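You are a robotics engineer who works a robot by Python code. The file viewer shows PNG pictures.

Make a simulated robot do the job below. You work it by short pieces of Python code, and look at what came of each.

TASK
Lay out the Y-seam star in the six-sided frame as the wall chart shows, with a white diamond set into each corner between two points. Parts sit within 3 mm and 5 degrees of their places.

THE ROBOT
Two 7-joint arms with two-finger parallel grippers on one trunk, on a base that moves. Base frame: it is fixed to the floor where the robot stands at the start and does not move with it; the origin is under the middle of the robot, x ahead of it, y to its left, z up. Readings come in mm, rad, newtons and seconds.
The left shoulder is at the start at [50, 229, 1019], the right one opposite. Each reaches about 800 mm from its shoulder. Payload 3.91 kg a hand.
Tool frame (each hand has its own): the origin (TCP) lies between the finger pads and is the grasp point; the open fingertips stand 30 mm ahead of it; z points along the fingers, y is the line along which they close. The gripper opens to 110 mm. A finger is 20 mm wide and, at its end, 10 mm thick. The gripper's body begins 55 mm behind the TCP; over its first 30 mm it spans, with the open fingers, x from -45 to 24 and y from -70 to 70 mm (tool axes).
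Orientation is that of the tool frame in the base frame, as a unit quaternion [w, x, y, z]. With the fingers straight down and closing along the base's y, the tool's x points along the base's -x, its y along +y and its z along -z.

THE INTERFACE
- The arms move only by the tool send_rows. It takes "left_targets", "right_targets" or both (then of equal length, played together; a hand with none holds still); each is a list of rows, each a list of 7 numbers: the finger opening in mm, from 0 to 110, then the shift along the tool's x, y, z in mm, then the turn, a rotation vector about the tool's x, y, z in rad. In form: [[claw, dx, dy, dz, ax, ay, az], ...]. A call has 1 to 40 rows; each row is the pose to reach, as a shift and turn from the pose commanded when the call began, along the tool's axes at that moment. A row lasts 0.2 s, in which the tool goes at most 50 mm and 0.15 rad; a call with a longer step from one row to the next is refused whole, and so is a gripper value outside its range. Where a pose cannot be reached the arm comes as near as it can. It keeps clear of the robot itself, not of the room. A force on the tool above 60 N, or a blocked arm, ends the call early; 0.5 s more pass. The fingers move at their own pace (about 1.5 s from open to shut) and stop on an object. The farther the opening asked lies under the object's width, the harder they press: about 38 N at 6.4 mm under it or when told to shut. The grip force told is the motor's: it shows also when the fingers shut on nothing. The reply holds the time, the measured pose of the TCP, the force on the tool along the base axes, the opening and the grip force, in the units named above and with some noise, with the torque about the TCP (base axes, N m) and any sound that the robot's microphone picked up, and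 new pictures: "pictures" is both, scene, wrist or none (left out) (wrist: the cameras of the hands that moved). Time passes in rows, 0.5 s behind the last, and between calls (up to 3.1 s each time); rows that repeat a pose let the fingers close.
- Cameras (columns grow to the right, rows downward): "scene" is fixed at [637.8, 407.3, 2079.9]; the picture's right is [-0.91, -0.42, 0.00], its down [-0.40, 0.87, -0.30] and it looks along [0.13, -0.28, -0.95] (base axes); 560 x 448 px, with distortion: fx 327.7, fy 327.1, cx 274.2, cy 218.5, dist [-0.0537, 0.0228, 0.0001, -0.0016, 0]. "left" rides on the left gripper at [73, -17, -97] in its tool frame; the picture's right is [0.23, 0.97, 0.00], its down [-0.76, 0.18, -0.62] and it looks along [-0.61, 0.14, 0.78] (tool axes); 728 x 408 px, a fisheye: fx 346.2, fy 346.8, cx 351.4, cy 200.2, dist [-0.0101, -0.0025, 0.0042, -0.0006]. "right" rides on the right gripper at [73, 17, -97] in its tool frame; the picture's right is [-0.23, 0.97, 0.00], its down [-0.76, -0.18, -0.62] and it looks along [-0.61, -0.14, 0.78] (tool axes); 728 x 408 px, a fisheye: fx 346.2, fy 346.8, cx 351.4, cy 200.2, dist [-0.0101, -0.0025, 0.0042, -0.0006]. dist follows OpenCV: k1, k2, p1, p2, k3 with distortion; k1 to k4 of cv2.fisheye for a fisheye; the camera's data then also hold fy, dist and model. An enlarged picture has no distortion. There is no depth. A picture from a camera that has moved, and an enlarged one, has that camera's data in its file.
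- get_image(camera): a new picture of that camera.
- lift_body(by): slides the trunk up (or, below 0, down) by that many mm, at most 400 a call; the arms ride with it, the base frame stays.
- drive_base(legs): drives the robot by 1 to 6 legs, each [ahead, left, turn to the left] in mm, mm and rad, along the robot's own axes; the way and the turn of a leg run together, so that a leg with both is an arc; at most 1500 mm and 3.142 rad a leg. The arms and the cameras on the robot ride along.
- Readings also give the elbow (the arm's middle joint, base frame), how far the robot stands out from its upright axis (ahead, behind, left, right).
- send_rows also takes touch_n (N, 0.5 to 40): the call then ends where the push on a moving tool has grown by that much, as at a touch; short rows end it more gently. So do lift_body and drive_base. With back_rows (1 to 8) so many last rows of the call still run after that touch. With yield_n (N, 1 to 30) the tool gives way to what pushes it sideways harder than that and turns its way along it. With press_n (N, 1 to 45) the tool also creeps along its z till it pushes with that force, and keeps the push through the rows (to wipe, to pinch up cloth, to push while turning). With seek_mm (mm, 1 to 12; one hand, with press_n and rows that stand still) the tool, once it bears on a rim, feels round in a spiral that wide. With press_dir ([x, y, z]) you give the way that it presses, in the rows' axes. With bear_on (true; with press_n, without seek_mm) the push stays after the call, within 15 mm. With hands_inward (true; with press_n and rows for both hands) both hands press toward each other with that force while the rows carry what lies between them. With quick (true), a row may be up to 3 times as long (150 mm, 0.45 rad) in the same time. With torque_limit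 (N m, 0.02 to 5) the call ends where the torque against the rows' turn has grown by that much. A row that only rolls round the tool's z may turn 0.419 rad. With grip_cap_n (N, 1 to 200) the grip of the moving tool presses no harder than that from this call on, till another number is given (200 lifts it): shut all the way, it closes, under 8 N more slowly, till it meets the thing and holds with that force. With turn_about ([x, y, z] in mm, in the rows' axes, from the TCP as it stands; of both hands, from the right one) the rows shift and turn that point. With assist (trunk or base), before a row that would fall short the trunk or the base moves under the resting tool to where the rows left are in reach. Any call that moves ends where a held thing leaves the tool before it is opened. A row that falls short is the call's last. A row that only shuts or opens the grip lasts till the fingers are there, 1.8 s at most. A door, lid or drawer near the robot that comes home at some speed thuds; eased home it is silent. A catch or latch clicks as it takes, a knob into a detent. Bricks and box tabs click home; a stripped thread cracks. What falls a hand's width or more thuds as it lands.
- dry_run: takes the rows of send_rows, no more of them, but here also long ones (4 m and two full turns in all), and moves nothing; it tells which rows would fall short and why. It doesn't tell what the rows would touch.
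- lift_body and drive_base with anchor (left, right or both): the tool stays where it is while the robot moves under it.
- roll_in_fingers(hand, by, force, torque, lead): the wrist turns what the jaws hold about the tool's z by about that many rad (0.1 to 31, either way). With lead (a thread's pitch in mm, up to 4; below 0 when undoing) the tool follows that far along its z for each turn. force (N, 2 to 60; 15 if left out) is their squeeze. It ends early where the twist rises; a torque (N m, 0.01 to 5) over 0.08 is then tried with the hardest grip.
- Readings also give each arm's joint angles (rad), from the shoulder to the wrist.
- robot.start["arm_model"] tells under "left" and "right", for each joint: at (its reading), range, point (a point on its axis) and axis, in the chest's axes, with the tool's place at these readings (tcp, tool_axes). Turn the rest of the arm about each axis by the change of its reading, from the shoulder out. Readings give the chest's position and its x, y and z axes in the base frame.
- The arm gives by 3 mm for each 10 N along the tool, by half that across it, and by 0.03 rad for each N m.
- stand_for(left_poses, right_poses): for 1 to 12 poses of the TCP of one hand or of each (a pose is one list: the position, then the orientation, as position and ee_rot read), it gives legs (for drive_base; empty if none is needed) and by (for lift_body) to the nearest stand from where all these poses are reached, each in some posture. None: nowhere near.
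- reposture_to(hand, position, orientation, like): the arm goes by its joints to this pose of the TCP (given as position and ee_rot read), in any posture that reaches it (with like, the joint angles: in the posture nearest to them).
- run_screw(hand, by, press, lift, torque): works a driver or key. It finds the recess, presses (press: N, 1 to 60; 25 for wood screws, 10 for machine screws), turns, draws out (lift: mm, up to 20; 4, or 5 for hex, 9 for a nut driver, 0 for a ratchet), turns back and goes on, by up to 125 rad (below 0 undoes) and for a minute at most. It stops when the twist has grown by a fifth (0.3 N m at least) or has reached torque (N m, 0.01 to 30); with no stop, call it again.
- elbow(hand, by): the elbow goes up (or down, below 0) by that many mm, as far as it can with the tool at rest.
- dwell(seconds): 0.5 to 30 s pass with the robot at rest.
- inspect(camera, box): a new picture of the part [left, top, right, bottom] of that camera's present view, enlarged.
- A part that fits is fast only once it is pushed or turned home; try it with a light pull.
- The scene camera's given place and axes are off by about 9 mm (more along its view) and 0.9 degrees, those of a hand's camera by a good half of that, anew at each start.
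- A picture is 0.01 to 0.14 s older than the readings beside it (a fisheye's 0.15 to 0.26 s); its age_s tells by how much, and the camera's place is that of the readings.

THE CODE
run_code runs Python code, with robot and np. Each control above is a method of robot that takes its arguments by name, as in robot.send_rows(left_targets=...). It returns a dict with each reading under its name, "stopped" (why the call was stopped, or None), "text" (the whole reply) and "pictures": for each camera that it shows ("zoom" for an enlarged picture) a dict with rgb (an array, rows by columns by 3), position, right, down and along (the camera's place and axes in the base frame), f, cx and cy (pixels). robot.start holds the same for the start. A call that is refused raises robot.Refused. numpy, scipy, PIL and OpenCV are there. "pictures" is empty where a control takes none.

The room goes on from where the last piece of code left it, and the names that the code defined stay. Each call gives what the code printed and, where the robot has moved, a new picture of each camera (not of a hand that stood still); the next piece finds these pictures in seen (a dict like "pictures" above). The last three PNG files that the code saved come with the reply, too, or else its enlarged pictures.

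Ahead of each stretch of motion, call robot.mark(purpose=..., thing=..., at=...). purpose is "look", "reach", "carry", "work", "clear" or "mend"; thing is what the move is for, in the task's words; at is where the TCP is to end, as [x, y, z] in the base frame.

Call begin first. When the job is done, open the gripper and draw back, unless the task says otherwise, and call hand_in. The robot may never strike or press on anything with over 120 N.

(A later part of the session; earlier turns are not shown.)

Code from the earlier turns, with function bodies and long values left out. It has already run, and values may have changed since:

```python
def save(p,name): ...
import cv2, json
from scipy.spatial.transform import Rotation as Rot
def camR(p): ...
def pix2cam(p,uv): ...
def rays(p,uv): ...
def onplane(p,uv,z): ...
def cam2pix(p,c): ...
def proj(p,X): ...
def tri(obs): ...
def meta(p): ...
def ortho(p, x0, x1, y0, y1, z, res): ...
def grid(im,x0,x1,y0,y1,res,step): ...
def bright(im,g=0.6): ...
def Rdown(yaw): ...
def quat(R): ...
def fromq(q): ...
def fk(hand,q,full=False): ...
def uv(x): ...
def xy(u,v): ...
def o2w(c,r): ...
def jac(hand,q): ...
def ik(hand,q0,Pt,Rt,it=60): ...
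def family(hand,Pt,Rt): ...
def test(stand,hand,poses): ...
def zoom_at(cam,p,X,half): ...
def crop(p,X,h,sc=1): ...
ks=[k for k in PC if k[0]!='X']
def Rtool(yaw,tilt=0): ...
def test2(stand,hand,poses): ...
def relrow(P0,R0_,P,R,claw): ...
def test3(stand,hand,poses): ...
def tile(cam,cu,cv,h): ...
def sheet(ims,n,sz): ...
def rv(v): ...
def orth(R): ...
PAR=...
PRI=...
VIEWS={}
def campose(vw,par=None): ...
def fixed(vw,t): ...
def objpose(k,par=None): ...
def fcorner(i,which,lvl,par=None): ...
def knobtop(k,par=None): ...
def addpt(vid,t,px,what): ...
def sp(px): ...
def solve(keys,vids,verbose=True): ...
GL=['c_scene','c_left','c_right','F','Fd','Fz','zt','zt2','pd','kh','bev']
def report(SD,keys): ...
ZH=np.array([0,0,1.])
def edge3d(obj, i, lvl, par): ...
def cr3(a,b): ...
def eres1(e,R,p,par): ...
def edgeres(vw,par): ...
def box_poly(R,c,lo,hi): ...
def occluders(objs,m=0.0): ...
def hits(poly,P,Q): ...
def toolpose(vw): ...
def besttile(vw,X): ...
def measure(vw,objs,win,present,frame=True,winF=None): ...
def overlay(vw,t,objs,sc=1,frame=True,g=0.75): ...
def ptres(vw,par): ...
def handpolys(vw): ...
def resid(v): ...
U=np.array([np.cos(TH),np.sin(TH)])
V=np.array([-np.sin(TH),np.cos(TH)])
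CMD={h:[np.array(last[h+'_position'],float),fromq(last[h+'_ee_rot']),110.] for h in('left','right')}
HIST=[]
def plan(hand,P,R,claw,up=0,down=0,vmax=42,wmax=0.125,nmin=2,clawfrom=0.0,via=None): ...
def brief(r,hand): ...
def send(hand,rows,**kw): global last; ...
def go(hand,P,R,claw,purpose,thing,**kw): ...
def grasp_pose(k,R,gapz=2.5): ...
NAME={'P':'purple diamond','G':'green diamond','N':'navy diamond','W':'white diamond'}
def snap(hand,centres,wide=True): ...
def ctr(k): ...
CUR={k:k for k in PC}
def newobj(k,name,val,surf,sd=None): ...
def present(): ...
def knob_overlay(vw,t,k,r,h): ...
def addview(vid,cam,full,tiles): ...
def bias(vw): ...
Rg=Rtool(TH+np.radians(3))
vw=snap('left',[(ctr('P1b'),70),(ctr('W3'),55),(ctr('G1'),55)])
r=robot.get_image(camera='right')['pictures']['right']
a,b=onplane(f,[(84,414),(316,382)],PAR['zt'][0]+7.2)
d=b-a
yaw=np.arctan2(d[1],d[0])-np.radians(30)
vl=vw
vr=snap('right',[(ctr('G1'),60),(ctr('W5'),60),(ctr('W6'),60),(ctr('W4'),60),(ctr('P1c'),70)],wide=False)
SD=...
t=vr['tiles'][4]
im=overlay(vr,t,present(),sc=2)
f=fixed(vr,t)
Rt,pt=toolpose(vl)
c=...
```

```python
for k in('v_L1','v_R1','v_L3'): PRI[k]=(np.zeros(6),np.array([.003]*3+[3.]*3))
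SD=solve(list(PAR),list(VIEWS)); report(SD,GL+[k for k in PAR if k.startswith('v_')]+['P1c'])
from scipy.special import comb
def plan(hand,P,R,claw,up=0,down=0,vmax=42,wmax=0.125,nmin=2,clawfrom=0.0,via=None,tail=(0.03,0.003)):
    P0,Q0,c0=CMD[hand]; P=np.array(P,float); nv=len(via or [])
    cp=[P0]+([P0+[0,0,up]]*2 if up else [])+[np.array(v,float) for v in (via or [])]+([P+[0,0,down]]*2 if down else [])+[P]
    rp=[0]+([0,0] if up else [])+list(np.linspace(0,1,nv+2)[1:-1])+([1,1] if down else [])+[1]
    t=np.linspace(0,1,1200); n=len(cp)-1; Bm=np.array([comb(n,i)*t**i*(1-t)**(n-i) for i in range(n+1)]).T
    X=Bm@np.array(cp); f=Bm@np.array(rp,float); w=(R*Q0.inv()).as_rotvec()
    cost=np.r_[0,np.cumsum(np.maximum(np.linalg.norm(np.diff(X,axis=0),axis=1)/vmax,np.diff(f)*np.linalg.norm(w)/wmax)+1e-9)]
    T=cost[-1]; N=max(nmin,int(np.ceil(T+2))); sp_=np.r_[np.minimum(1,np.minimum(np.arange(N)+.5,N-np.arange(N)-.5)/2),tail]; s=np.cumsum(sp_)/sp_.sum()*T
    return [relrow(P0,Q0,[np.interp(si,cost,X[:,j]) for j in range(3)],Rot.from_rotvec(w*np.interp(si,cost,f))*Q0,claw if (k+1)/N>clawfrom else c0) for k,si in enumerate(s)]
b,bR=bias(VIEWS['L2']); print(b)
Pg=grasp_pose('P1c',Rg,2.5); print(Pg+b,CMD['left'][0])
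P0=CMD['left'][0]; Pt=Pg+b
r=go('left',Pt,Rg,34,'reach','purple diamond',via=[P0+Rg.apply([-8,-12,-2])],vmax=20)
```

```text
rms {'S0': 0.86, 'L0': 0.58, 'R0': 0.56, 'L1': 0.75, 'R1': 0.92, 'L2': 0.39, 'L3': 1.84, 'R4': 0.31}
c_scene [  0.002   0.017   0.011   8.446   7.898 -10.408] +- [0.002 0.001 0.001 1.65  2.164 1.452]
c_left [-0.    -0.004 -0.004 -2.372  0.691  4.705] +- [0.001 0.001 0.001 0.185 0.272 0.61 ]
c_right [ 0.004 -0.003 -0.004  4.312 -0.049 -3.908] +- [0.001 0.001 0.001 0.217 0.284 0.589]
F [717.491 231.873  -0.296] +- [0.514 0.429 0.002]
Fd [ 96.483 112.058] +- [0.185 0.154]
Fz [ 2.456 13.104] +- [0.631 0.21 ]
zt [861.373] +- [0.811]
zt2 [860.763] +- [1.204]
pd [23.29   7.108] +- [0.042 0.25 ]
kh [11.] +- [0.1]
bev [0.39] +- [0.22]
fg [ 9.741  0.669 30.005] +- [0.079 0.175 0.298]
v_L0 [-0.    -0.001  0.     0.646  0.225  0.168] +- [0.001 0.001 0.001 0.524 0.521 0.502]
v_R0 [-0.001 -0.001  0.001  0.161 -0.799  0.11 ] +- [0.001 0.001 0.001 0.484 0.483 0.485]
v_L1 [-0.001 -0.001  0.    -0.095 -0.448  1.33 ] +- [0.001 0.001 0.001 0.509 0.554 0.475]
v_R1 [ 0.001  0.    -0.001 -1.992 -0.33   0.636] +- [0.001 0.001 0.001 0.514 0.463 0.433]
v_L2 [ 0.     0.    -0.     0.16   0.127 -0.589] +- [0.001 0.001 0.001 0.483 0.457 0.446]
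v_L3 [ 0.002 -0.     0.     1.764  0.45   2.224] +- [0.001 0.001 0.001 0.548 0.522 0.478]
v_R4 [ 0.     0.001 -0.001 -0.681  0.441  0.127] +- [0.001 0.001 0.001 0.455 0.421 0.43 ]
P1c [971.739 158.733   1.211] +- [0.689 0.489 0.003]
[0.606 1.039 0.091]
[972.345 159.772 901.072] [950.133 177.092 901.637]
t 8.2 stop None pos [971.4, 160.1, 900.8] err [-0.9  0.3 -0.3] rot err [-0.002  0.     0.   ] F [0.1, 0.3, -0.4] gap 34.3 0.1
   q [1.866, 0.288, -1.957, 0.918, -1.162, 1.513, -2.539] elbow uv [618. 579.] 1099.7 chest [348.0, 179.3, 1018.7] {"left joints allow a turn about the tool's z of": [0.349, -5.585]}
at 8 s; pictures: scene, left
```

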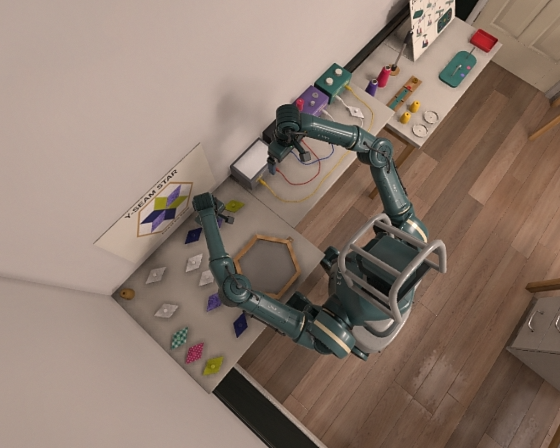

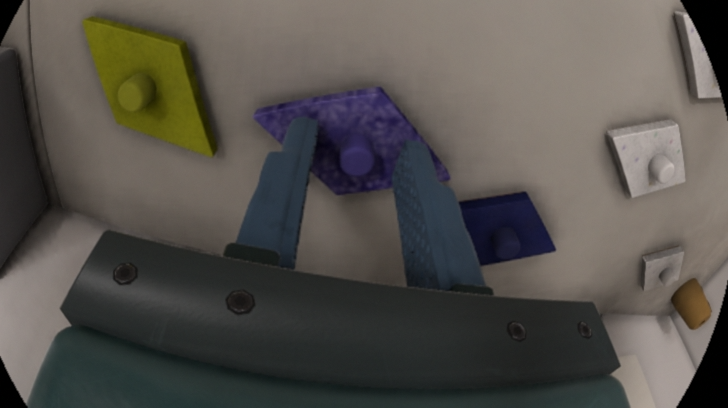

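```python
def intool(vw,k):
    Rt,pt=toolpose(vw); R,p=objpose(k); return Rt.T@(p+R[:,2]*PAR['pd'][1]-pt)
vw=snap('left',[(ctr('P1c'),55),(ctr('W3'),55),(ctr('G1'),55)])
for win in(2.5,1.2):
    measure(vw,['P1c','G1','W3','W1','N1'],win,present(),frame=False); SD=solve(['v_'+vw['id']],[vw['id']])
SD=solve(list(PAR),list(VIEWS)); report(SD,['zt','pd','c_left','v_'+vw['id']]); resid(vw['id'])
print('plate top centre in tool',intool(vw,'P1c'),'bias',bias(vw)[0],bias(vw)[1].as_rotvec())
save(overlay(vw,vw['tiles'][0],present()),'a.png')
```

```text
rms {'L5': 0.51}
rms {'L5': 0.51}
rms {'S0': 0.88, 'L0': 0.64, 'R0': 0.57, 'L1': 0.76, 'R1': 0.98, 'L2': 0.38, 'L3': 1.98, 'R4': 0.29, 'L5': 0.35}
zt [861.682] +- [0.736]
pd [23.317  7.105] +- [0.038 0.241]
c_left [-0.001 -0.003 -0.004 -2.552  0.63   4.719] +- [0.001 0.001 0.001 0.16  0.259 0.61 ]
v_L5 [ 0.001  0.001  0.    -0.803 -0.738 -1.031] +- [0.001 0.001 0.001 0.404 0.384 0.369]
L5 P1c.0b:+0.05,+0.04 P1c.1b:+0.02,+0.02 P1c.2t:+0.01,+0.03 P1c.3t:+0.04,+0.02 G1.0b:+0.02,-0.00 G1.1b:-0.00,+0.02 G1.2t:+0.03,+0.02 G1.3t:-0.01,+0.00 W3.0t:+0.02,+0.04 W3.1b:-0.04,-0.07 W3.2b:+0.05,+0.07 W3.3t:-0.12,-0.08 N1.0t:+0.01,+0.04 N1.1b:-0.05,-0.01 N1.3t:+0.02,+0.02
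plate top centre in tool [-0.866  0.332 33.02 ] bias [ 0.883  0.561 -0.739] [ 0.002 -0.003 -0.002]
at 8 s; pictures: a.png
```

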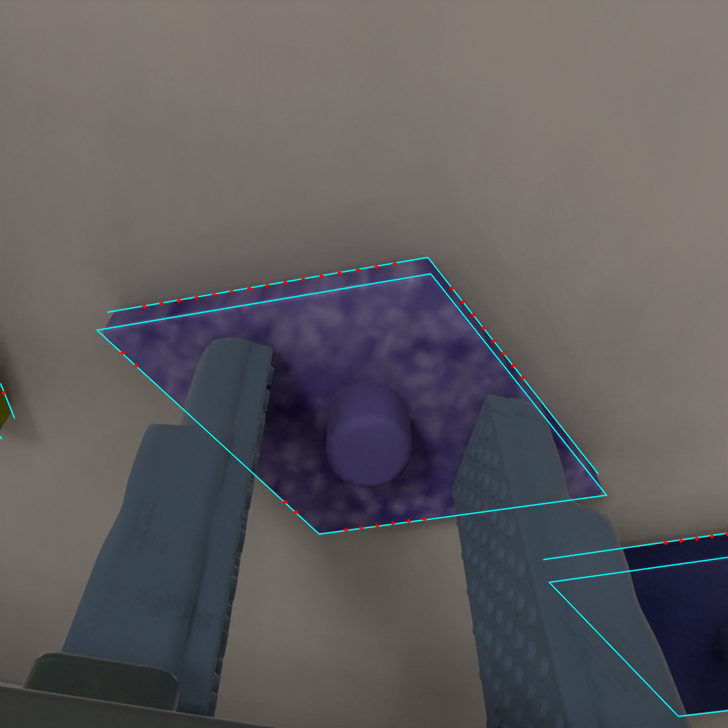

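```python
def close(hand,thing,d=(0,0,0)):
    robot.mark(purpose='reach',thing=thing,at=[float(a) for a in CMD[hand][0]+CMD[hand][1].apply(d)])
    rows=[[0.,*map(float,d),0,0,0]]*(2 if any(d) else 1)
    return send(hand,rows,grip_cap_n=20)
r=close('left','purple diamond')
HELD={}
def hold_from(vw,hand,k):
    Rt,pt=toolpose(vw); R,p=objpose(CUR[k]); HELD[hand]=(k,Rt.T@R,Rt.T@(p-pt))
def freeobj(k,name,R,p,sd):
    z=R[:,2]; w=np.cross(ZH,z); R2=rv(w).T@R
    newobj(k,name,[p[0],p[1],np.arctan2(R2[1,0],R2[0,0]),p[2],w[0],w[1]],'free',sd)
def fit(vw,refs,new=(),frame=False,wins=(2.5,1.2),extra=()):
    for win in wins:
        measure(vw,list(refs)+list(new),win,present(),frame=frame); SD=solve(['v_'+vw['id']]+list(new)+list(extra),[vw['id']],verbose=False)
    resid(vw['id']); return SD
vprev=vw
vw=snap('left',[(ctr('P1c'),55),(ctr('W3'),55),(ctr('G1'),55)])
freeobj('P1','P1g',*objpose('P1c'),[2,2,.05,.3,.005,.005])
SD=fit(vw,['G1','W3','N1'],['P1g']); print(PAR['P1c'],PAR['P1g'],SD['P1g'],intool(vw,'P1g'),bias(vw)[0])
hold_from(vw,'left','P1')
save(overlay(vw,vw['tiles'][0],present()),'a.png')
```

```text
t 9.7 stop None pos [971.4, 160.2, 900.9] err [-0.9  0.4 -0.2] rot err [-0.002  0.     0.   ] F [-0.6, 0.3, 0.9] gap 12.6 16.8
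   q [1.866, 0.288, -1.957, 0.918, -1.162, 1.513, -2.539] elbow uv [618. 578.] 1099.8 chest [348.0, 179.3, 1018.7] {'left_mean force': [-0.11, 0.14, 0.09], 'right_mean force': [0.12, -0.06, -0.13], "left joints allow a turn about the tool's z of": [0.349, -5.585]}
L6 G1.0b:+0.02,+0.01 G1.1b:+0.00,+0.02 G1.2t:+0.04,+0.03 G1.3t:-0.01,+0.01 W3.0t:+0.02,+0.04 W3.1b:-0.05,-0.05 W3.2b:+0.03,+0.06 W3.3t:-0.05,-0.06 N1.0t:+0.03,+0.06 N1.1b:-0.03,+0.01 N1.2t:-0.00,-0.00 N1.3t:+0.01,+0.00 P1g.0b:+0.00,+0.02 P1g.1b:-0.02,+0.02 P1g.2t:-0.01,+0.03
[972.267 159.251   1.211] [972.297 159.792   1.214 861.744  -0.      0.   ] [0.126 0.119 0.003 0.265 0.005 0.005] [-0.401 -0.012 32.8  ] [ 0.341 -0.206 -0.577]
at 10 s; pictures: scene, left, a.png
```

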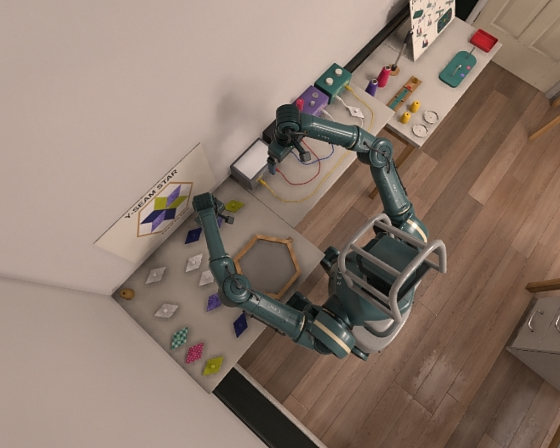

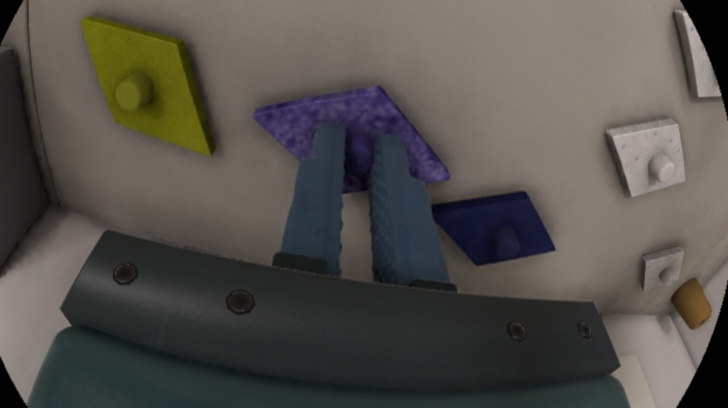

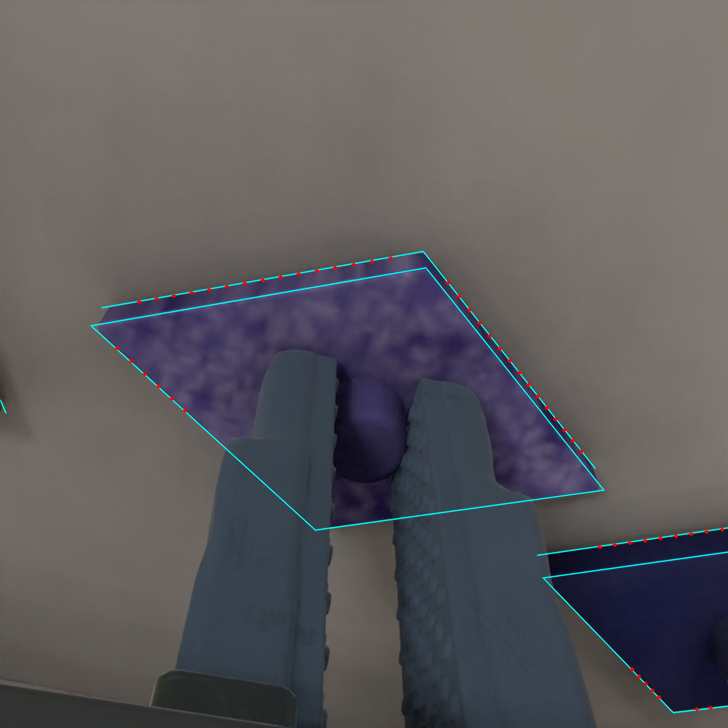

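```python
PITCH=23.95
def slot(phi):
    F=PAR['F']; a=F[2]+np.radians(phi); star=phi%60==0; r=2*PITCH if star else 2*np.sqrt(3)*PITCH
    return np.array([F[0]+r*np.cos(a),F[1]+r*np.sin(a),a if star else a+np.pi/2])
def wrap(a): return (a+np.pi/2)%np.pi-np.pi/2
def place_pose(hand,phi,h,turn=None):
    k,Rh,ph=HELD[hand]; s=slot(phi); Rn=CMD[hand][1].as_matrix()@Rh; cur=np.arctan2(Rn[1,0],Rn[0,0])
    d=wrap(s[2]-cur) if turn is None else turn+wrap(s[2]-cur-turn)
    Rt=rv([0,0,d])@CMD[hand][1].as_matrix()
    print('turn',np.degrees(d).round(1))
    return np.array([s[0],s[1],PAR['zt'][0]+PAR['Fz'][0]+h])-Rt@ph,Rot.from_matrix(Rt)
def showpath(hand,rows):
    P0,Q0,_=CMD[hand]
    print([tuple(np.r_[uv(x),x[2]].round().astype(int).tolist()) for x in [P0+Q0.apply(r_[1:4]) for r_ in rows]])
BI={'left':np.array([0.5,0.4,-0.3]),'right':np.zeros(3)}
Pp,Rp=place_pose('left',300,14)
showpath('left',plan('left',Pp+BI['left'],Rp,0,up=55,down=40))
r=go('left',Pp+BI['left'],Rp,0,'carry','purple diamond',up=55,down=40)
```

```text
turn 33.6
[(884, 436, 910), (874, 434, 935), (841, 428, 948), (805, 421, 952), (769, 414, 954), (733, 407, 954), (697, 400, 952), (662, 393, 946), (644, 390, 928), (643, 390, 919), (643, 390, 918), (643, 390, 918)]
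t 12.4 stop None pos [727.9, 187.5, 917.4] err [-0.9  1.6 -0.2] rot err [-0.005  0.003 -0.003] F [-0.5, 0.4, -0.8] gap 12.6 17.2
   q [2.248, 0.593, -2.023, 2.072, -1.089, 1.292, -1.239] elbow uv [538. 665.] 1179.1 chest [347.7, 180.1, 1019.1] {"left joints allow a turn about the tool's z of": [1.92, -4.538]}
at 12 s; pictures: scene, left
```

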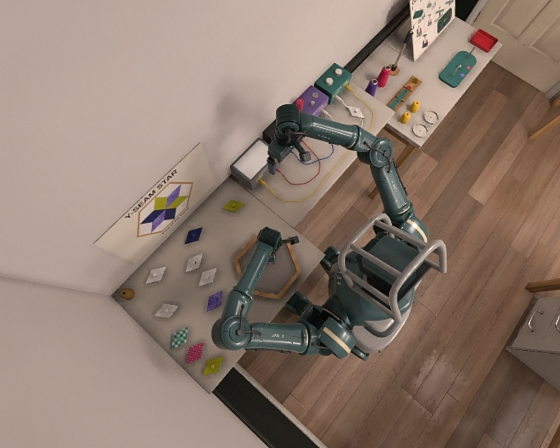

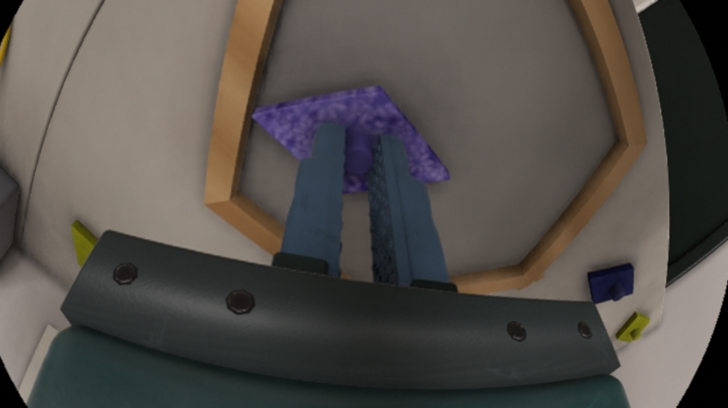

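```python
def heldpose(hand,vw=None):
    k,Rh,ph=HELD[hand]
    Rt,pt=toolpose(vw) if vw else (CMD[hand][1].as_matrix(),CMD[hand][0])
    return Rt@Rh,pt+Rt@ph
vw=snap('left',[(heldpose('left')[1],55),(ctr('N2'),60)])
vw['tiles']+= [tile('left',620,130,55),tile('left',225,200,40),tile('left',590,50,55),tile('left',560,240,55)]
freeobj('P1','P1h',*heldpose('left',vw),[2,2,.05,1,.01,.01])
save(sheet([bright(t['rgb'],.7) for t in vw['tiles'][-4:-2]]+[overlay(vw,t,present()) for t in vw['tiles'][-4:-2]],2,728),'a.png')
```

```text
at 12 s; pictures: a.png
```

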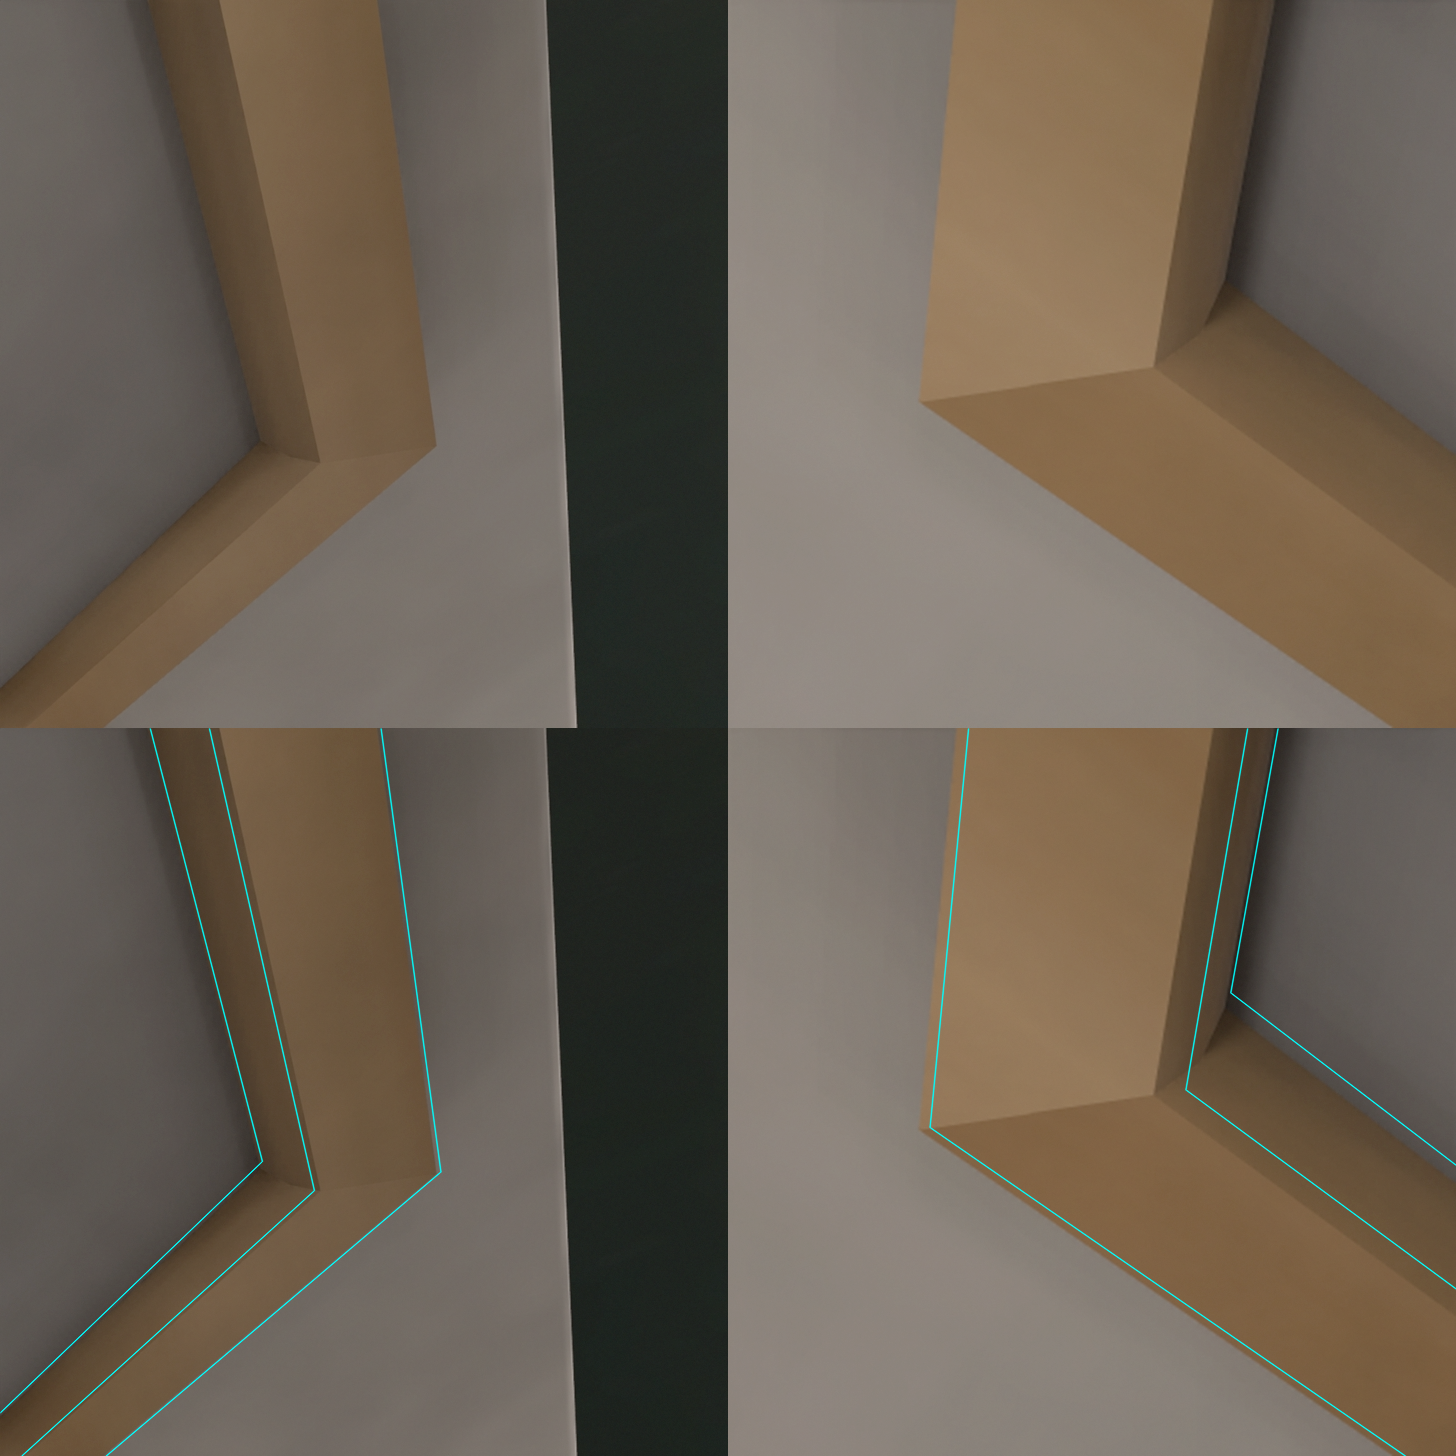

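```python
PAR['Fc']=np.array([1.8,4.]); PRI['Fc']=(PAR['Fc'].copy(),np.array([.5,1.5])); GL.append('Fc')
def eres1(e,R,p,par):
    A,B,n,up,r=edge3d(e['obj'],e['i'],e['lvl'],par); o=n+up*(2*e['lvl']-1); A=A-r*o; B=B-r*o
    m=cr3(e['d']@R.T,B-A); m/=np.linalg.norm(m,axis=1)[:,None]; m*=np.sign(m@o)[:,None]
    if e['obj']=='Fi' and e['lvl']==1: return np.minimum(m@(p-A+par['Fc'][0]*n),m@(p-A+par['Fc'][1]*up))
    return m@(p-A)-r
_measure=measure
def measure(vw,objs,win,present,frame=True,winF=None):
    _measure(vw,objs,win,present,frame,winF)
    for e in vw['obs']:
        if e['obj']=='Fo' and e['lvl']==0: e['s']=0.6
fit(vw,['N2'],['P1h'],frame=True)
for v in('S0','L0','R0','L1','R1'): measure(VIEWS[v],[],1.3,ks)
SD=solve(list(PAR),list(VIEWS)); report(SD,GL+[k for k in PAR if k.startswith('v_')]+['P1h']); resid(vw['id'])
def status(vw,name,phi):
    s=slot(phi); v=PAR[name]; R,p=objpose(name)
    print(name,'off slot uv',uv(v[:2]-s[:2]).round(2),'yaw',np.degrees(wrap(v[2]-s[2])).round(2),'height',(p[2]-PAR['zt'][0]-PAR['Fz'][0]).round(2),'tilt',np.degrees(R[:2,2]).round(2),'in tool',intool(vw,name).round(2),'bias',bias(vw)[0].round(2),bias(vw)[1].as_rotvec())
status(vw,'P1h',300)
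def topview(vw,objs,name='b.png',half=125,res=0.25):
    R,p=campose(vw); F=PAR['F']; z=PAR['zt'][0]+PAR['Fz'][0]+PAR['pd'][1]
    g=np.arange(half,-half,-res); Uu,Vv=np.meshgrid(g,g,indexing='ij')
    X=np.c_[F[:2]+Uu.reshape(-1,1)*U+Vv.reshape(-1,1)*V,np.full(Uu.size,z)]; c=(X-p)@R; n=len(g); im=np.zeros((n,n,3),np.uint8)
    for t in [vw['full']]+sorted(vw['tiles'],key=lambda t:t['f']):
        px=cam2pix(t,c).astype(np.float32).reshape(n,n,2); H,W=t['rgb'].shape[:2]
        ok=(c[:,2]>1).reshape(n,n)&(px[...,0]>1)&(px[...,0]<W-2)&(px[...,1]>1)&(px[...,1]<H-2)
        im[ok]=cv2.remap(t['rgb'],px[...,0],px[...,1],cv2.INTER_LINEAR)[ok]
    im=bright(im,.75)
    def T(Y):
        Y=np.atleast_2d(Y); Y=p+(Y-p)*((z-p[2])/(Y[:,2]-p[2]))[:,None]; d=Y[:,:2]-F[:2]
        return np.round(np.c_[half-d@V,half-d@U]/res*16).astype(np.int32)
    for k in objs: cv2.polylines(im,[T([edge3d(k,i,1,PAR)[0] for i in range(4)])],True,(0,255,255),1,cv2.LINE_AA,4)
    if objs:
      for e in vw['obs']:
        for q in T(e['all']@R.T+p): cv2.circle(im,(int(q[0]),int(q[1])),20,(255,0,0),-1,cv2.LINE_AA,4)
    save(im,name)
topview(vw,['P1h'])
```

```text
L7 N2.0t:+0.01,+0.04 N2.1b:+0.05,+0.11 N2.2b:+0.08,+0.06 N2.3t:+0.00,+0.01 P1h.0b:+0.01,-0.01 P1h.1b:+0.00,-0.00 P1h.2t:-0.02,+0.01 Fi.0b:-0.71,-0.73 Fi.1b:-0.65,-0.66 Fi.2b:-0.16,-0.12 Fi.3b:+0.33,+0.32 Fi.4b:+0.04,+0.05 Fi.5b:-0.33,-0.34 Fo.0t:-0.19,-0.18 Fo.1t:-0.14,-0.14 Fo.2t:+0.06,+0.02 Fo.4t:+0.27,+0.24 Fo.5t:-0.18,-0.18
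rms {'S0': 0.95, 'L0': 0.28, 'R0': 0.37, 'L1': 0.76, 'R1': 0.98, 'L2': 0.41, 'L3': 2.02, 'R4': 0.28, 'L5': 0.33, 'L6': 0.23, 'L7': 0.24}
c_scene [  0.001   0.016   0.011   8.309   7.197 -10.023] +- [0.001 0.001 0.001 1.489 1.918 1.168]
c_left [-0.002 -0.003 -0.004 -2.591  0.378  5.035] +- [0.001 0.001 0.001 0.139 0.216 0.451]
c_right [ 0.004 -0.003 -0.003  4.29  -0.125 -3.688] +- [0.001 0.001 0.001 0.206 0.26  0.478]
F [718.216 232.16   -0.297] +- [0.346 0.295 0.001]
Fd [ 95.91  112.063] +- [0.097 0.112]
Fz [ 3.892 13.042] +- [0.162 0.159]
zt [861.779] +- [0.439]
zt2 [860.432] +- [0.955]
pd [23.299  7.165] +- [0.033 0.219]
kh [11.] +- [0.1]
bev [0.458] +- [0.199]
fg [ 9.732  0.598 30.087] +- [0.076 0.147 0.281]
Fc [1.735 4.02 ] +- [0.156 0.414]
v_L0 [-0.    -0.001 -0.     0.399  0.022  0.289] +- [0.001 0.001 0.001 0.467 0.485 0.46 ]
v_R0 [-0.    -0.001  0.     0.473 -0.676  0.419] +- [0.001 0.001 0.001 0.432 0.444 0.463]
v_L1 [-0.002 -0.    -0.     0.671 -0.001  1.955] +- [0.001 0.001 0.001 0.384 0.41  0.373]
v_R1 [ 0.001  0.    -0.001 -1.364 -0.043  0.782] +- [0.001 0.001 0.001 0.415 0.398 0.389]
v_L2 [-0.001  0.001 -0.001  0.779  0.463  0.093] +- [0.001 0.001 0.001 0.307 0.32  0.267]
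v_L3 [-0.     0.    -0.001  2.415  1.117  2.999] +- [0.001 0.001 0.001 0.335 0.336 0.277]
v_R4 [ 0.     0.001 -0.001 -0.295  0.803  0.217] +- [0.001 0.001 0.001 0.423 0.366 0.391]
v_L5 [ 0.     0.001  0.    -0.671 -0.797 -0.709] +- [0.001 0.001 0.001 0.321 0.317 0.275]
v_L6 [ 0.001  0.    -0.    -0.185 -0.103 -0.919] +- [0.001 0.001 0.001 0.321 0.32  0.274]
v_L7 [ 0.001 -0.001  0.001 -0.308  0.162  0.027] +- [0.001 0.001 0.001 0.305 0.302 0.274]
P1h [727.705 185.879   1.793 878.953  -0.002   0.004] +- [0.371 0.303 0.005 0.608 0.01  0.009]
L7 N2.0t:-0.02,+0.02 N2.1b:+0.00,+0.04 N2.2b:+0.02,+0.01 N2.3t:-0.02,-0.05 P1h.0b:+0.00,-0.00 P1h.1b:-0.00,+0.00 P1h.2t:-0.02,+0.02 Fi.0b:-0.02,-0.03 Fi.1b:-0.03,-0.04 Fi.2b:+0.02,+0.02 Fi.3b:+0.05,+0.05 Fi.4b:-0.05,-0.03 Fi.5b:+0.03,+0.02 Fo.0t:-0.02,-0.03 Fo.1t:+0.00,+0.01 Fo.2t:+0.04,+0.04 Fo.4t:+0.04,+0.00 Fo.5t:-0.00,-0.01
P1h off slot uv [-1.34  0.  ] yaw -0.27 height 13.28 tilt [0.21 0.12] in tool [-0.4  -0.   32.77] bias [ 1.29 -0.05 -1.29] [ 0.005 -0.004  0.004]
at 12 s; pictures: b.png
```

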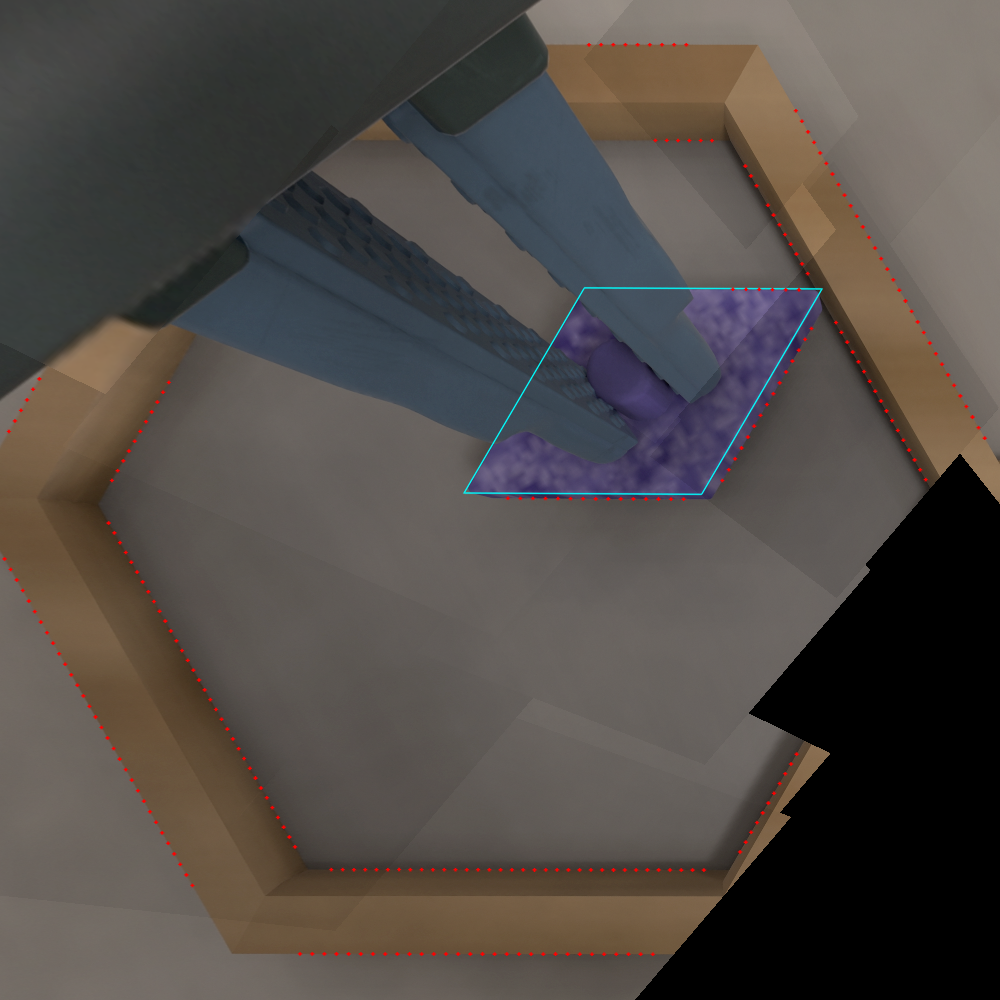

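```python
PITCH=23.84
def trim(hand,vw,name,phi,h,dxy=(0,0),gain=1.0,level=True,tail=(0.03,0.003),nmin=2):
    R,p=objpose(name); s=slot(phi); Rd=rv([0,0,PAR[name][2]+wrap(s[2]-PAR[name][2])])
    dR=Rot.from_matrix(Rd@R.T); w=dR.as_rotvec()
    if not level: w[:2]=0
    dR=Rot.from_rotvec(w*gain)
    tgt=np.array([s[0]+dxy[0],s[1]+dxy[1],PAR['zt'][0]+PAR['Fz'][0]+h]); dp=tgt-p; dp[:2]*=gain
    Rt,pt=toolpose(vw); dp=dp+dR.apply(pt-p)-(pt-p); print('shift',dp.round(2),'turn',dR.as_rotvec())
    return go(hand,CMD[hand][0]+dp,dR*CMD[hand][1],0,'carry',NAME[name[0]],vmax=25,tail=tail,nmin=nmin)
PLACED={}; cnt=[0]
def look_held(hand,phi,refs=(),show=True,wins=(2.5,1.0,0.6)):
    k=HELD[hand][0]; cnt[0]+=1; name=k+'h%d'%cnt[0]
    vw=snap(hand,[(heldpose(hand)[1],55)]); vw['tiles']+=[tile(hand,c,40,60) for c in(110,620)]+[tile(hand,c,150,60) for c in(90,640)]
    PRI['v_'+vw['id']]=(np.zeros(6),np.array([.002]*3+[1.5]*3))
    freeobj(k,name,*heldpose(hand,vw),[2,2,.05,1,.01,.01])
    for win in wins:
        measure(vw,list(refs),win,present(),frame=True); solve(['v_'+vw['id']],[vw['id']],verbose=False)
    freeobj(k,name,*heldpose(hand,vw),[1,1,.05,.3,.006,.006])
    for win in(1.2,0.5):
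        measure(vw,[name],win,present(),frame=False); solve([name],[vw['id']],verbose=False)
    resid(vw['id']); status(vw,name,phi); hold_from(vw,hand,k)
    if show: topview(vw,[name]+[CUR[j] for j in PLACED])
    return vw,name
r=trim('left',vw,'P1h',300,2.0)
vw,nm=look_held('left',300,['N2'])
```

```text
shift [  1.09  -0.26 -11.28] turn [ 0.002 -0.004  0.005]
t 13.5 stop None pos [728.4, 185.6, 906.0] err [-1.5 -0.  -0.3] rot err [-0.003 -0.003  0.   ] F [1.1, 0.4, 3.4] gap 12.6 16.6
   q [2.231, 0.585, -2.037, 2.08, -1.122, 1.269, -1.213] elbow uv [544. 662.] 1177.5 chest [347.6, 180.1, 1019.2] {"left joints allow a turn about the tool's z of": [1.92, -4.538]}
L8 N2.1b:+0.04,+0.04 N2.2b:+0.00,+0.03 Fi.0b:-0.05,-0.06 Fi.1b:-0.04,-0.03 Fi.2b:+0.03,+0.02 Fi.3t:-0.01,+0.10 Fi.4b:+0.02,-0.05 Fi.5b:+0.02,+0.02 Fo.1t:-0.00,-0.03 Fo.2t:+0.02,+0.01 Fo.3t:+0.06,+0.05 Fo.4t:-0.02,-0.01 Fo.5t:-0.01,-0.01 P1h1.0b:+0.01,+0.00 P1h1.1b:-0.01,+0.01 P1h1.2t:-0.00,+0.01
P1h1 off slot uv [0.35 0.05] yaw 0.25 height 2.31 tilt [-0.39 -0.09] in tool [-0.37 -0.01 32.71] bias [ 1.17  0.04 -1.55] [0.003 0.002 0.   ]
at 14 s; pictures: scene, left, b.png
```

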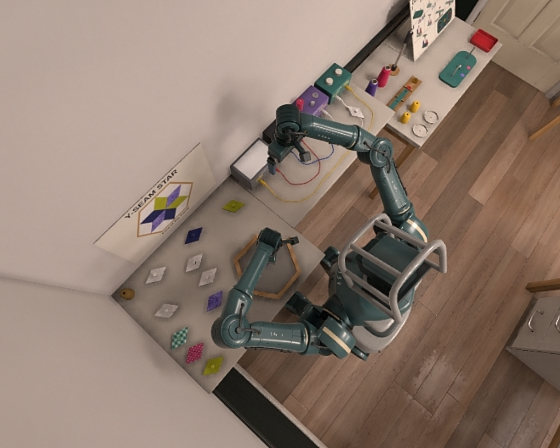

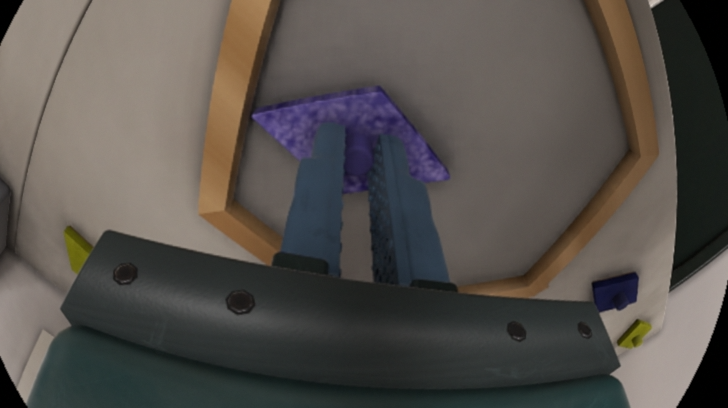

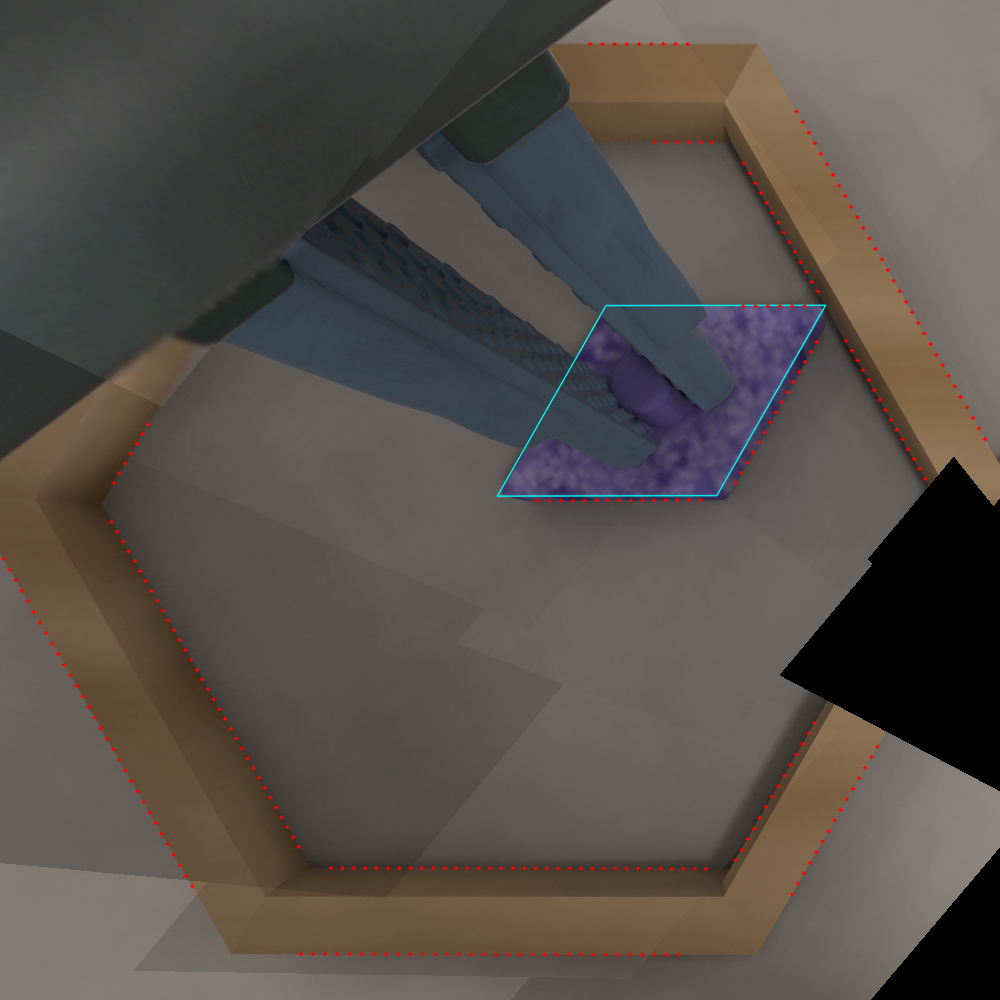

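```python
r=trim('left',vw,nm,300,0.3,gain=0.6,tail=(0,0))
vw,nm=look_held('left',300,['N2'],show=False)
```

```text
shift [-0.05  0.07 -2.01] turn [-0.001  0.004 -0.003]
t 14.6 stop None pos [728.4, 185.5, 905.9] err [-1.4 -0.2  1.6] rot err [-0.002 -0.009  0.003] F [0.5, 1.0, 6.9] gap 12.6 17.3
   q [2.229, 0.585, -2.037, 2.08, -1.122, 1.269, -1.213] elbow uv [544. 662.] 1177.5 chest [347.4, 180.1, 1019.2] {'left_mean force': [-0.11, 1.14, 7.36], 'right_mean force': [0.16, -0.16, 0.36], "left joints allow a turn about the tool's z of": [1.92, -4.538]}
L9 N2.1b:+0.04,+0.03 N2.2b:-0.01,+0.01 Fi.0b:-0.05,-0.05 Fi.1b:-0.04,-0.02 Fi.2b:+0.02,+0.01 Fi.3t:+0.19,+0.03 Fi.4b:+0.01,-0.07 Fi.5b:+0.03,+0.02 Fo.1t:-0.00,-0.04 Fo.2t:+0.02,+0.01 Fo.3t:+0.09,+0.08 Fo.4t:-0.02,+0.01 Fo.5t:-0.01,-0.00 P1h2.0b:+0.01,-0.00 P1h2.1b:-0.02,+0.02 P1h2.2t:-0.00,+0.01
P1h2 off slot uv [ 0.31 -0.04] yaw 0.22 height 2.26 tilt [-0.43 -0.08] in tool [-0.36  0.01 32.69] bias [ 1.21  0.19 -3.49] [ 0.003  0.007 -0.002]
at 15 s; pictures: scene, 244_zoom.png, 245_zoom.png, 246_zoom.png
```

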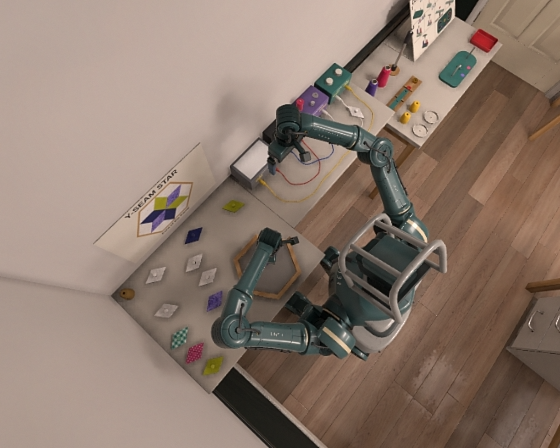

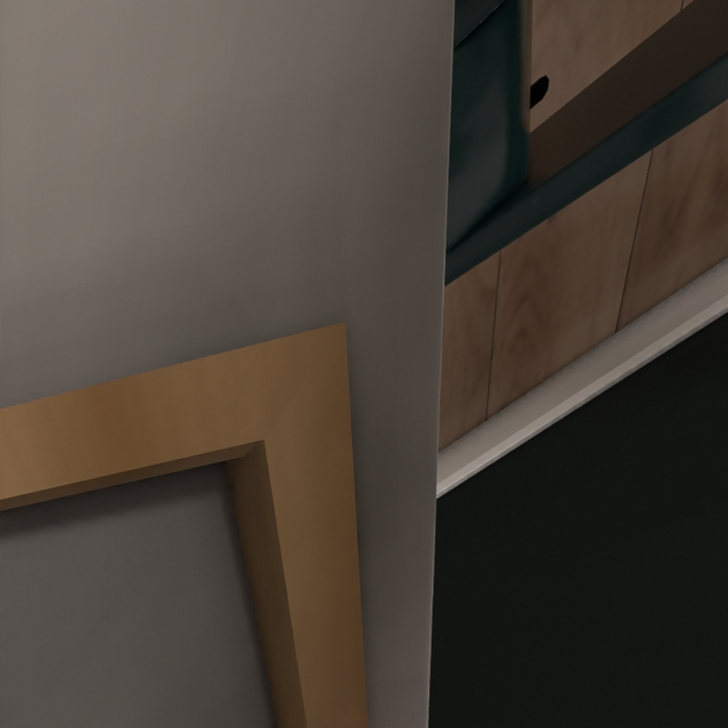

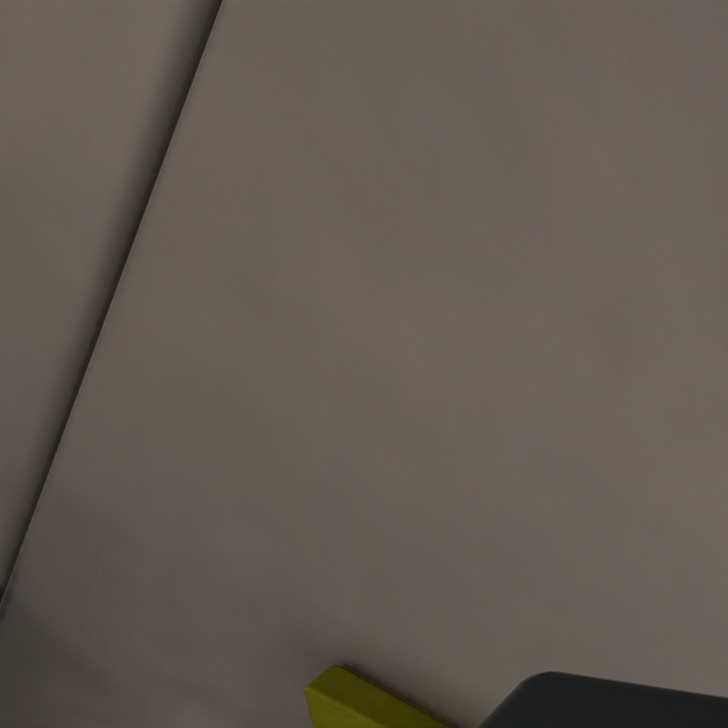

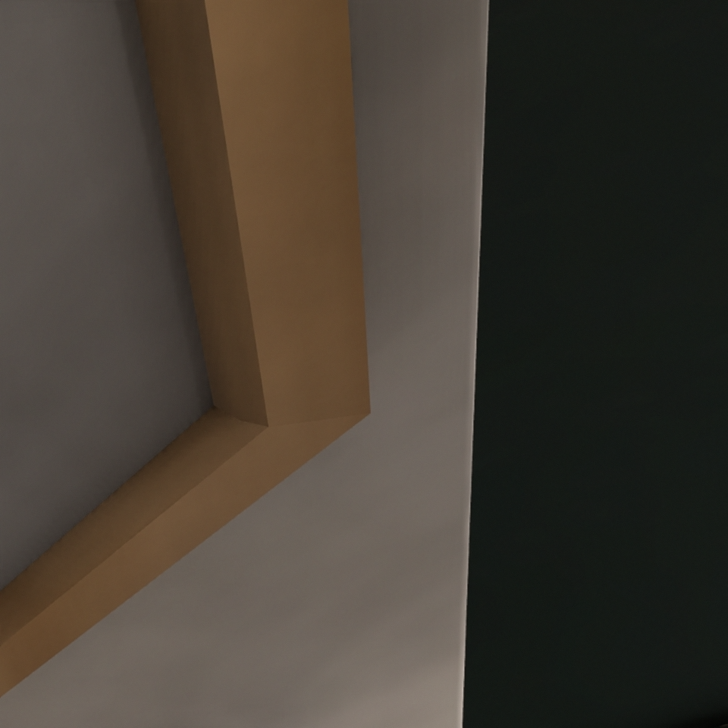

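```python
for h,c,r_ in HIST[-5:]: print(r_['left_position'],r_['left_force'],r_['left_torque'],fromq(r_['left_ee_rot']).as_matrix()[:,2])
vl=vw
vr=snap('right',[(ctr('G1'),60),(ctr('W5'),60),(ctr('W6'),60),(ctr('W4'),60),(ctr('N1'),60)],wide=False)
for bx in([560,0,680,40],[600,0,700,70]): vr['tiles'].append(robot.inspect(camera='right',box=bx)['pictures']['zoom'])
fit(vr,['G1','W5','W6','N1','W4','W3'])
t1=tile('left',262,115,25); t2=tile('left',440,170,25)
save(sheet([overlay(vr,t,present()) for t in vr['tiles'][-2:]]+[bright(t1['rgb'],.6),bright(t2['rgb'],.6)],2,728),'a.png')
```

```text
[971.4, 160.1, 900.8] [0.1, 0.3, -0.4] [0.0, -0.03, 0.02] [-0.    -0.002 -1.   ]
[971.4, 160.2, 900.9] [-0.6, 0.3, 0.9] [-0.01, -0.01, 0.01] [-0.    -0.002 -1.   ]
[727.9, 187.5, 917.4] [-0.5, 0.4, -0.8] [-0.01, 0.0, -0.02] [-0.003 -0.005 -1.   ]
[728.4, 185.6, 906.0] [1.1, 0.4, 3.4] [0.02, 0.03, 0.0] [ 0.006 -0.001 -1.   ]
[728.4, 185.5, 905.9] [0.5, 1.0, 6.9] [0.04, 0.02, -0.03] [ 0.008 -0.001 -1.   ]
R10 G1.0t:-0.03,-0.02 G1.1b:-0.06,-0.04 G1.2b:+0.02,+0.01 G1.3t:-0.03,-0.03 W5.0b:+0.01,+0.05 W5.1b:-0.03,+0.02 W5.2t:-0.01,+0.02 W5.3t:-0.03,+0.02 W6.0t:+0.01,+0.06 W6.1t:+0.00,-0.02 W6.2b:-0.01,+0.05 W6.3b:+0.01,-0.01 N1.0t:+0.01,+0.01 N1.1b:-0.09,-0.06 N1.2t:+0.06,+0.04 N1.3t:-0.04,-0.02 W4.0t:-0.01,+0.00 W4.1b:-0.04,+0.02 W4.2b:+0.07,+0.05 W4.3t:+0.01,+0.02 W3.0t:-0.02,-0.03 W3.1b:+0.05,-0.01 W3.2b:-0.69,-0.68 W3.3t:-0.18,-0.10
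at 15 s; pictures: a.png
```

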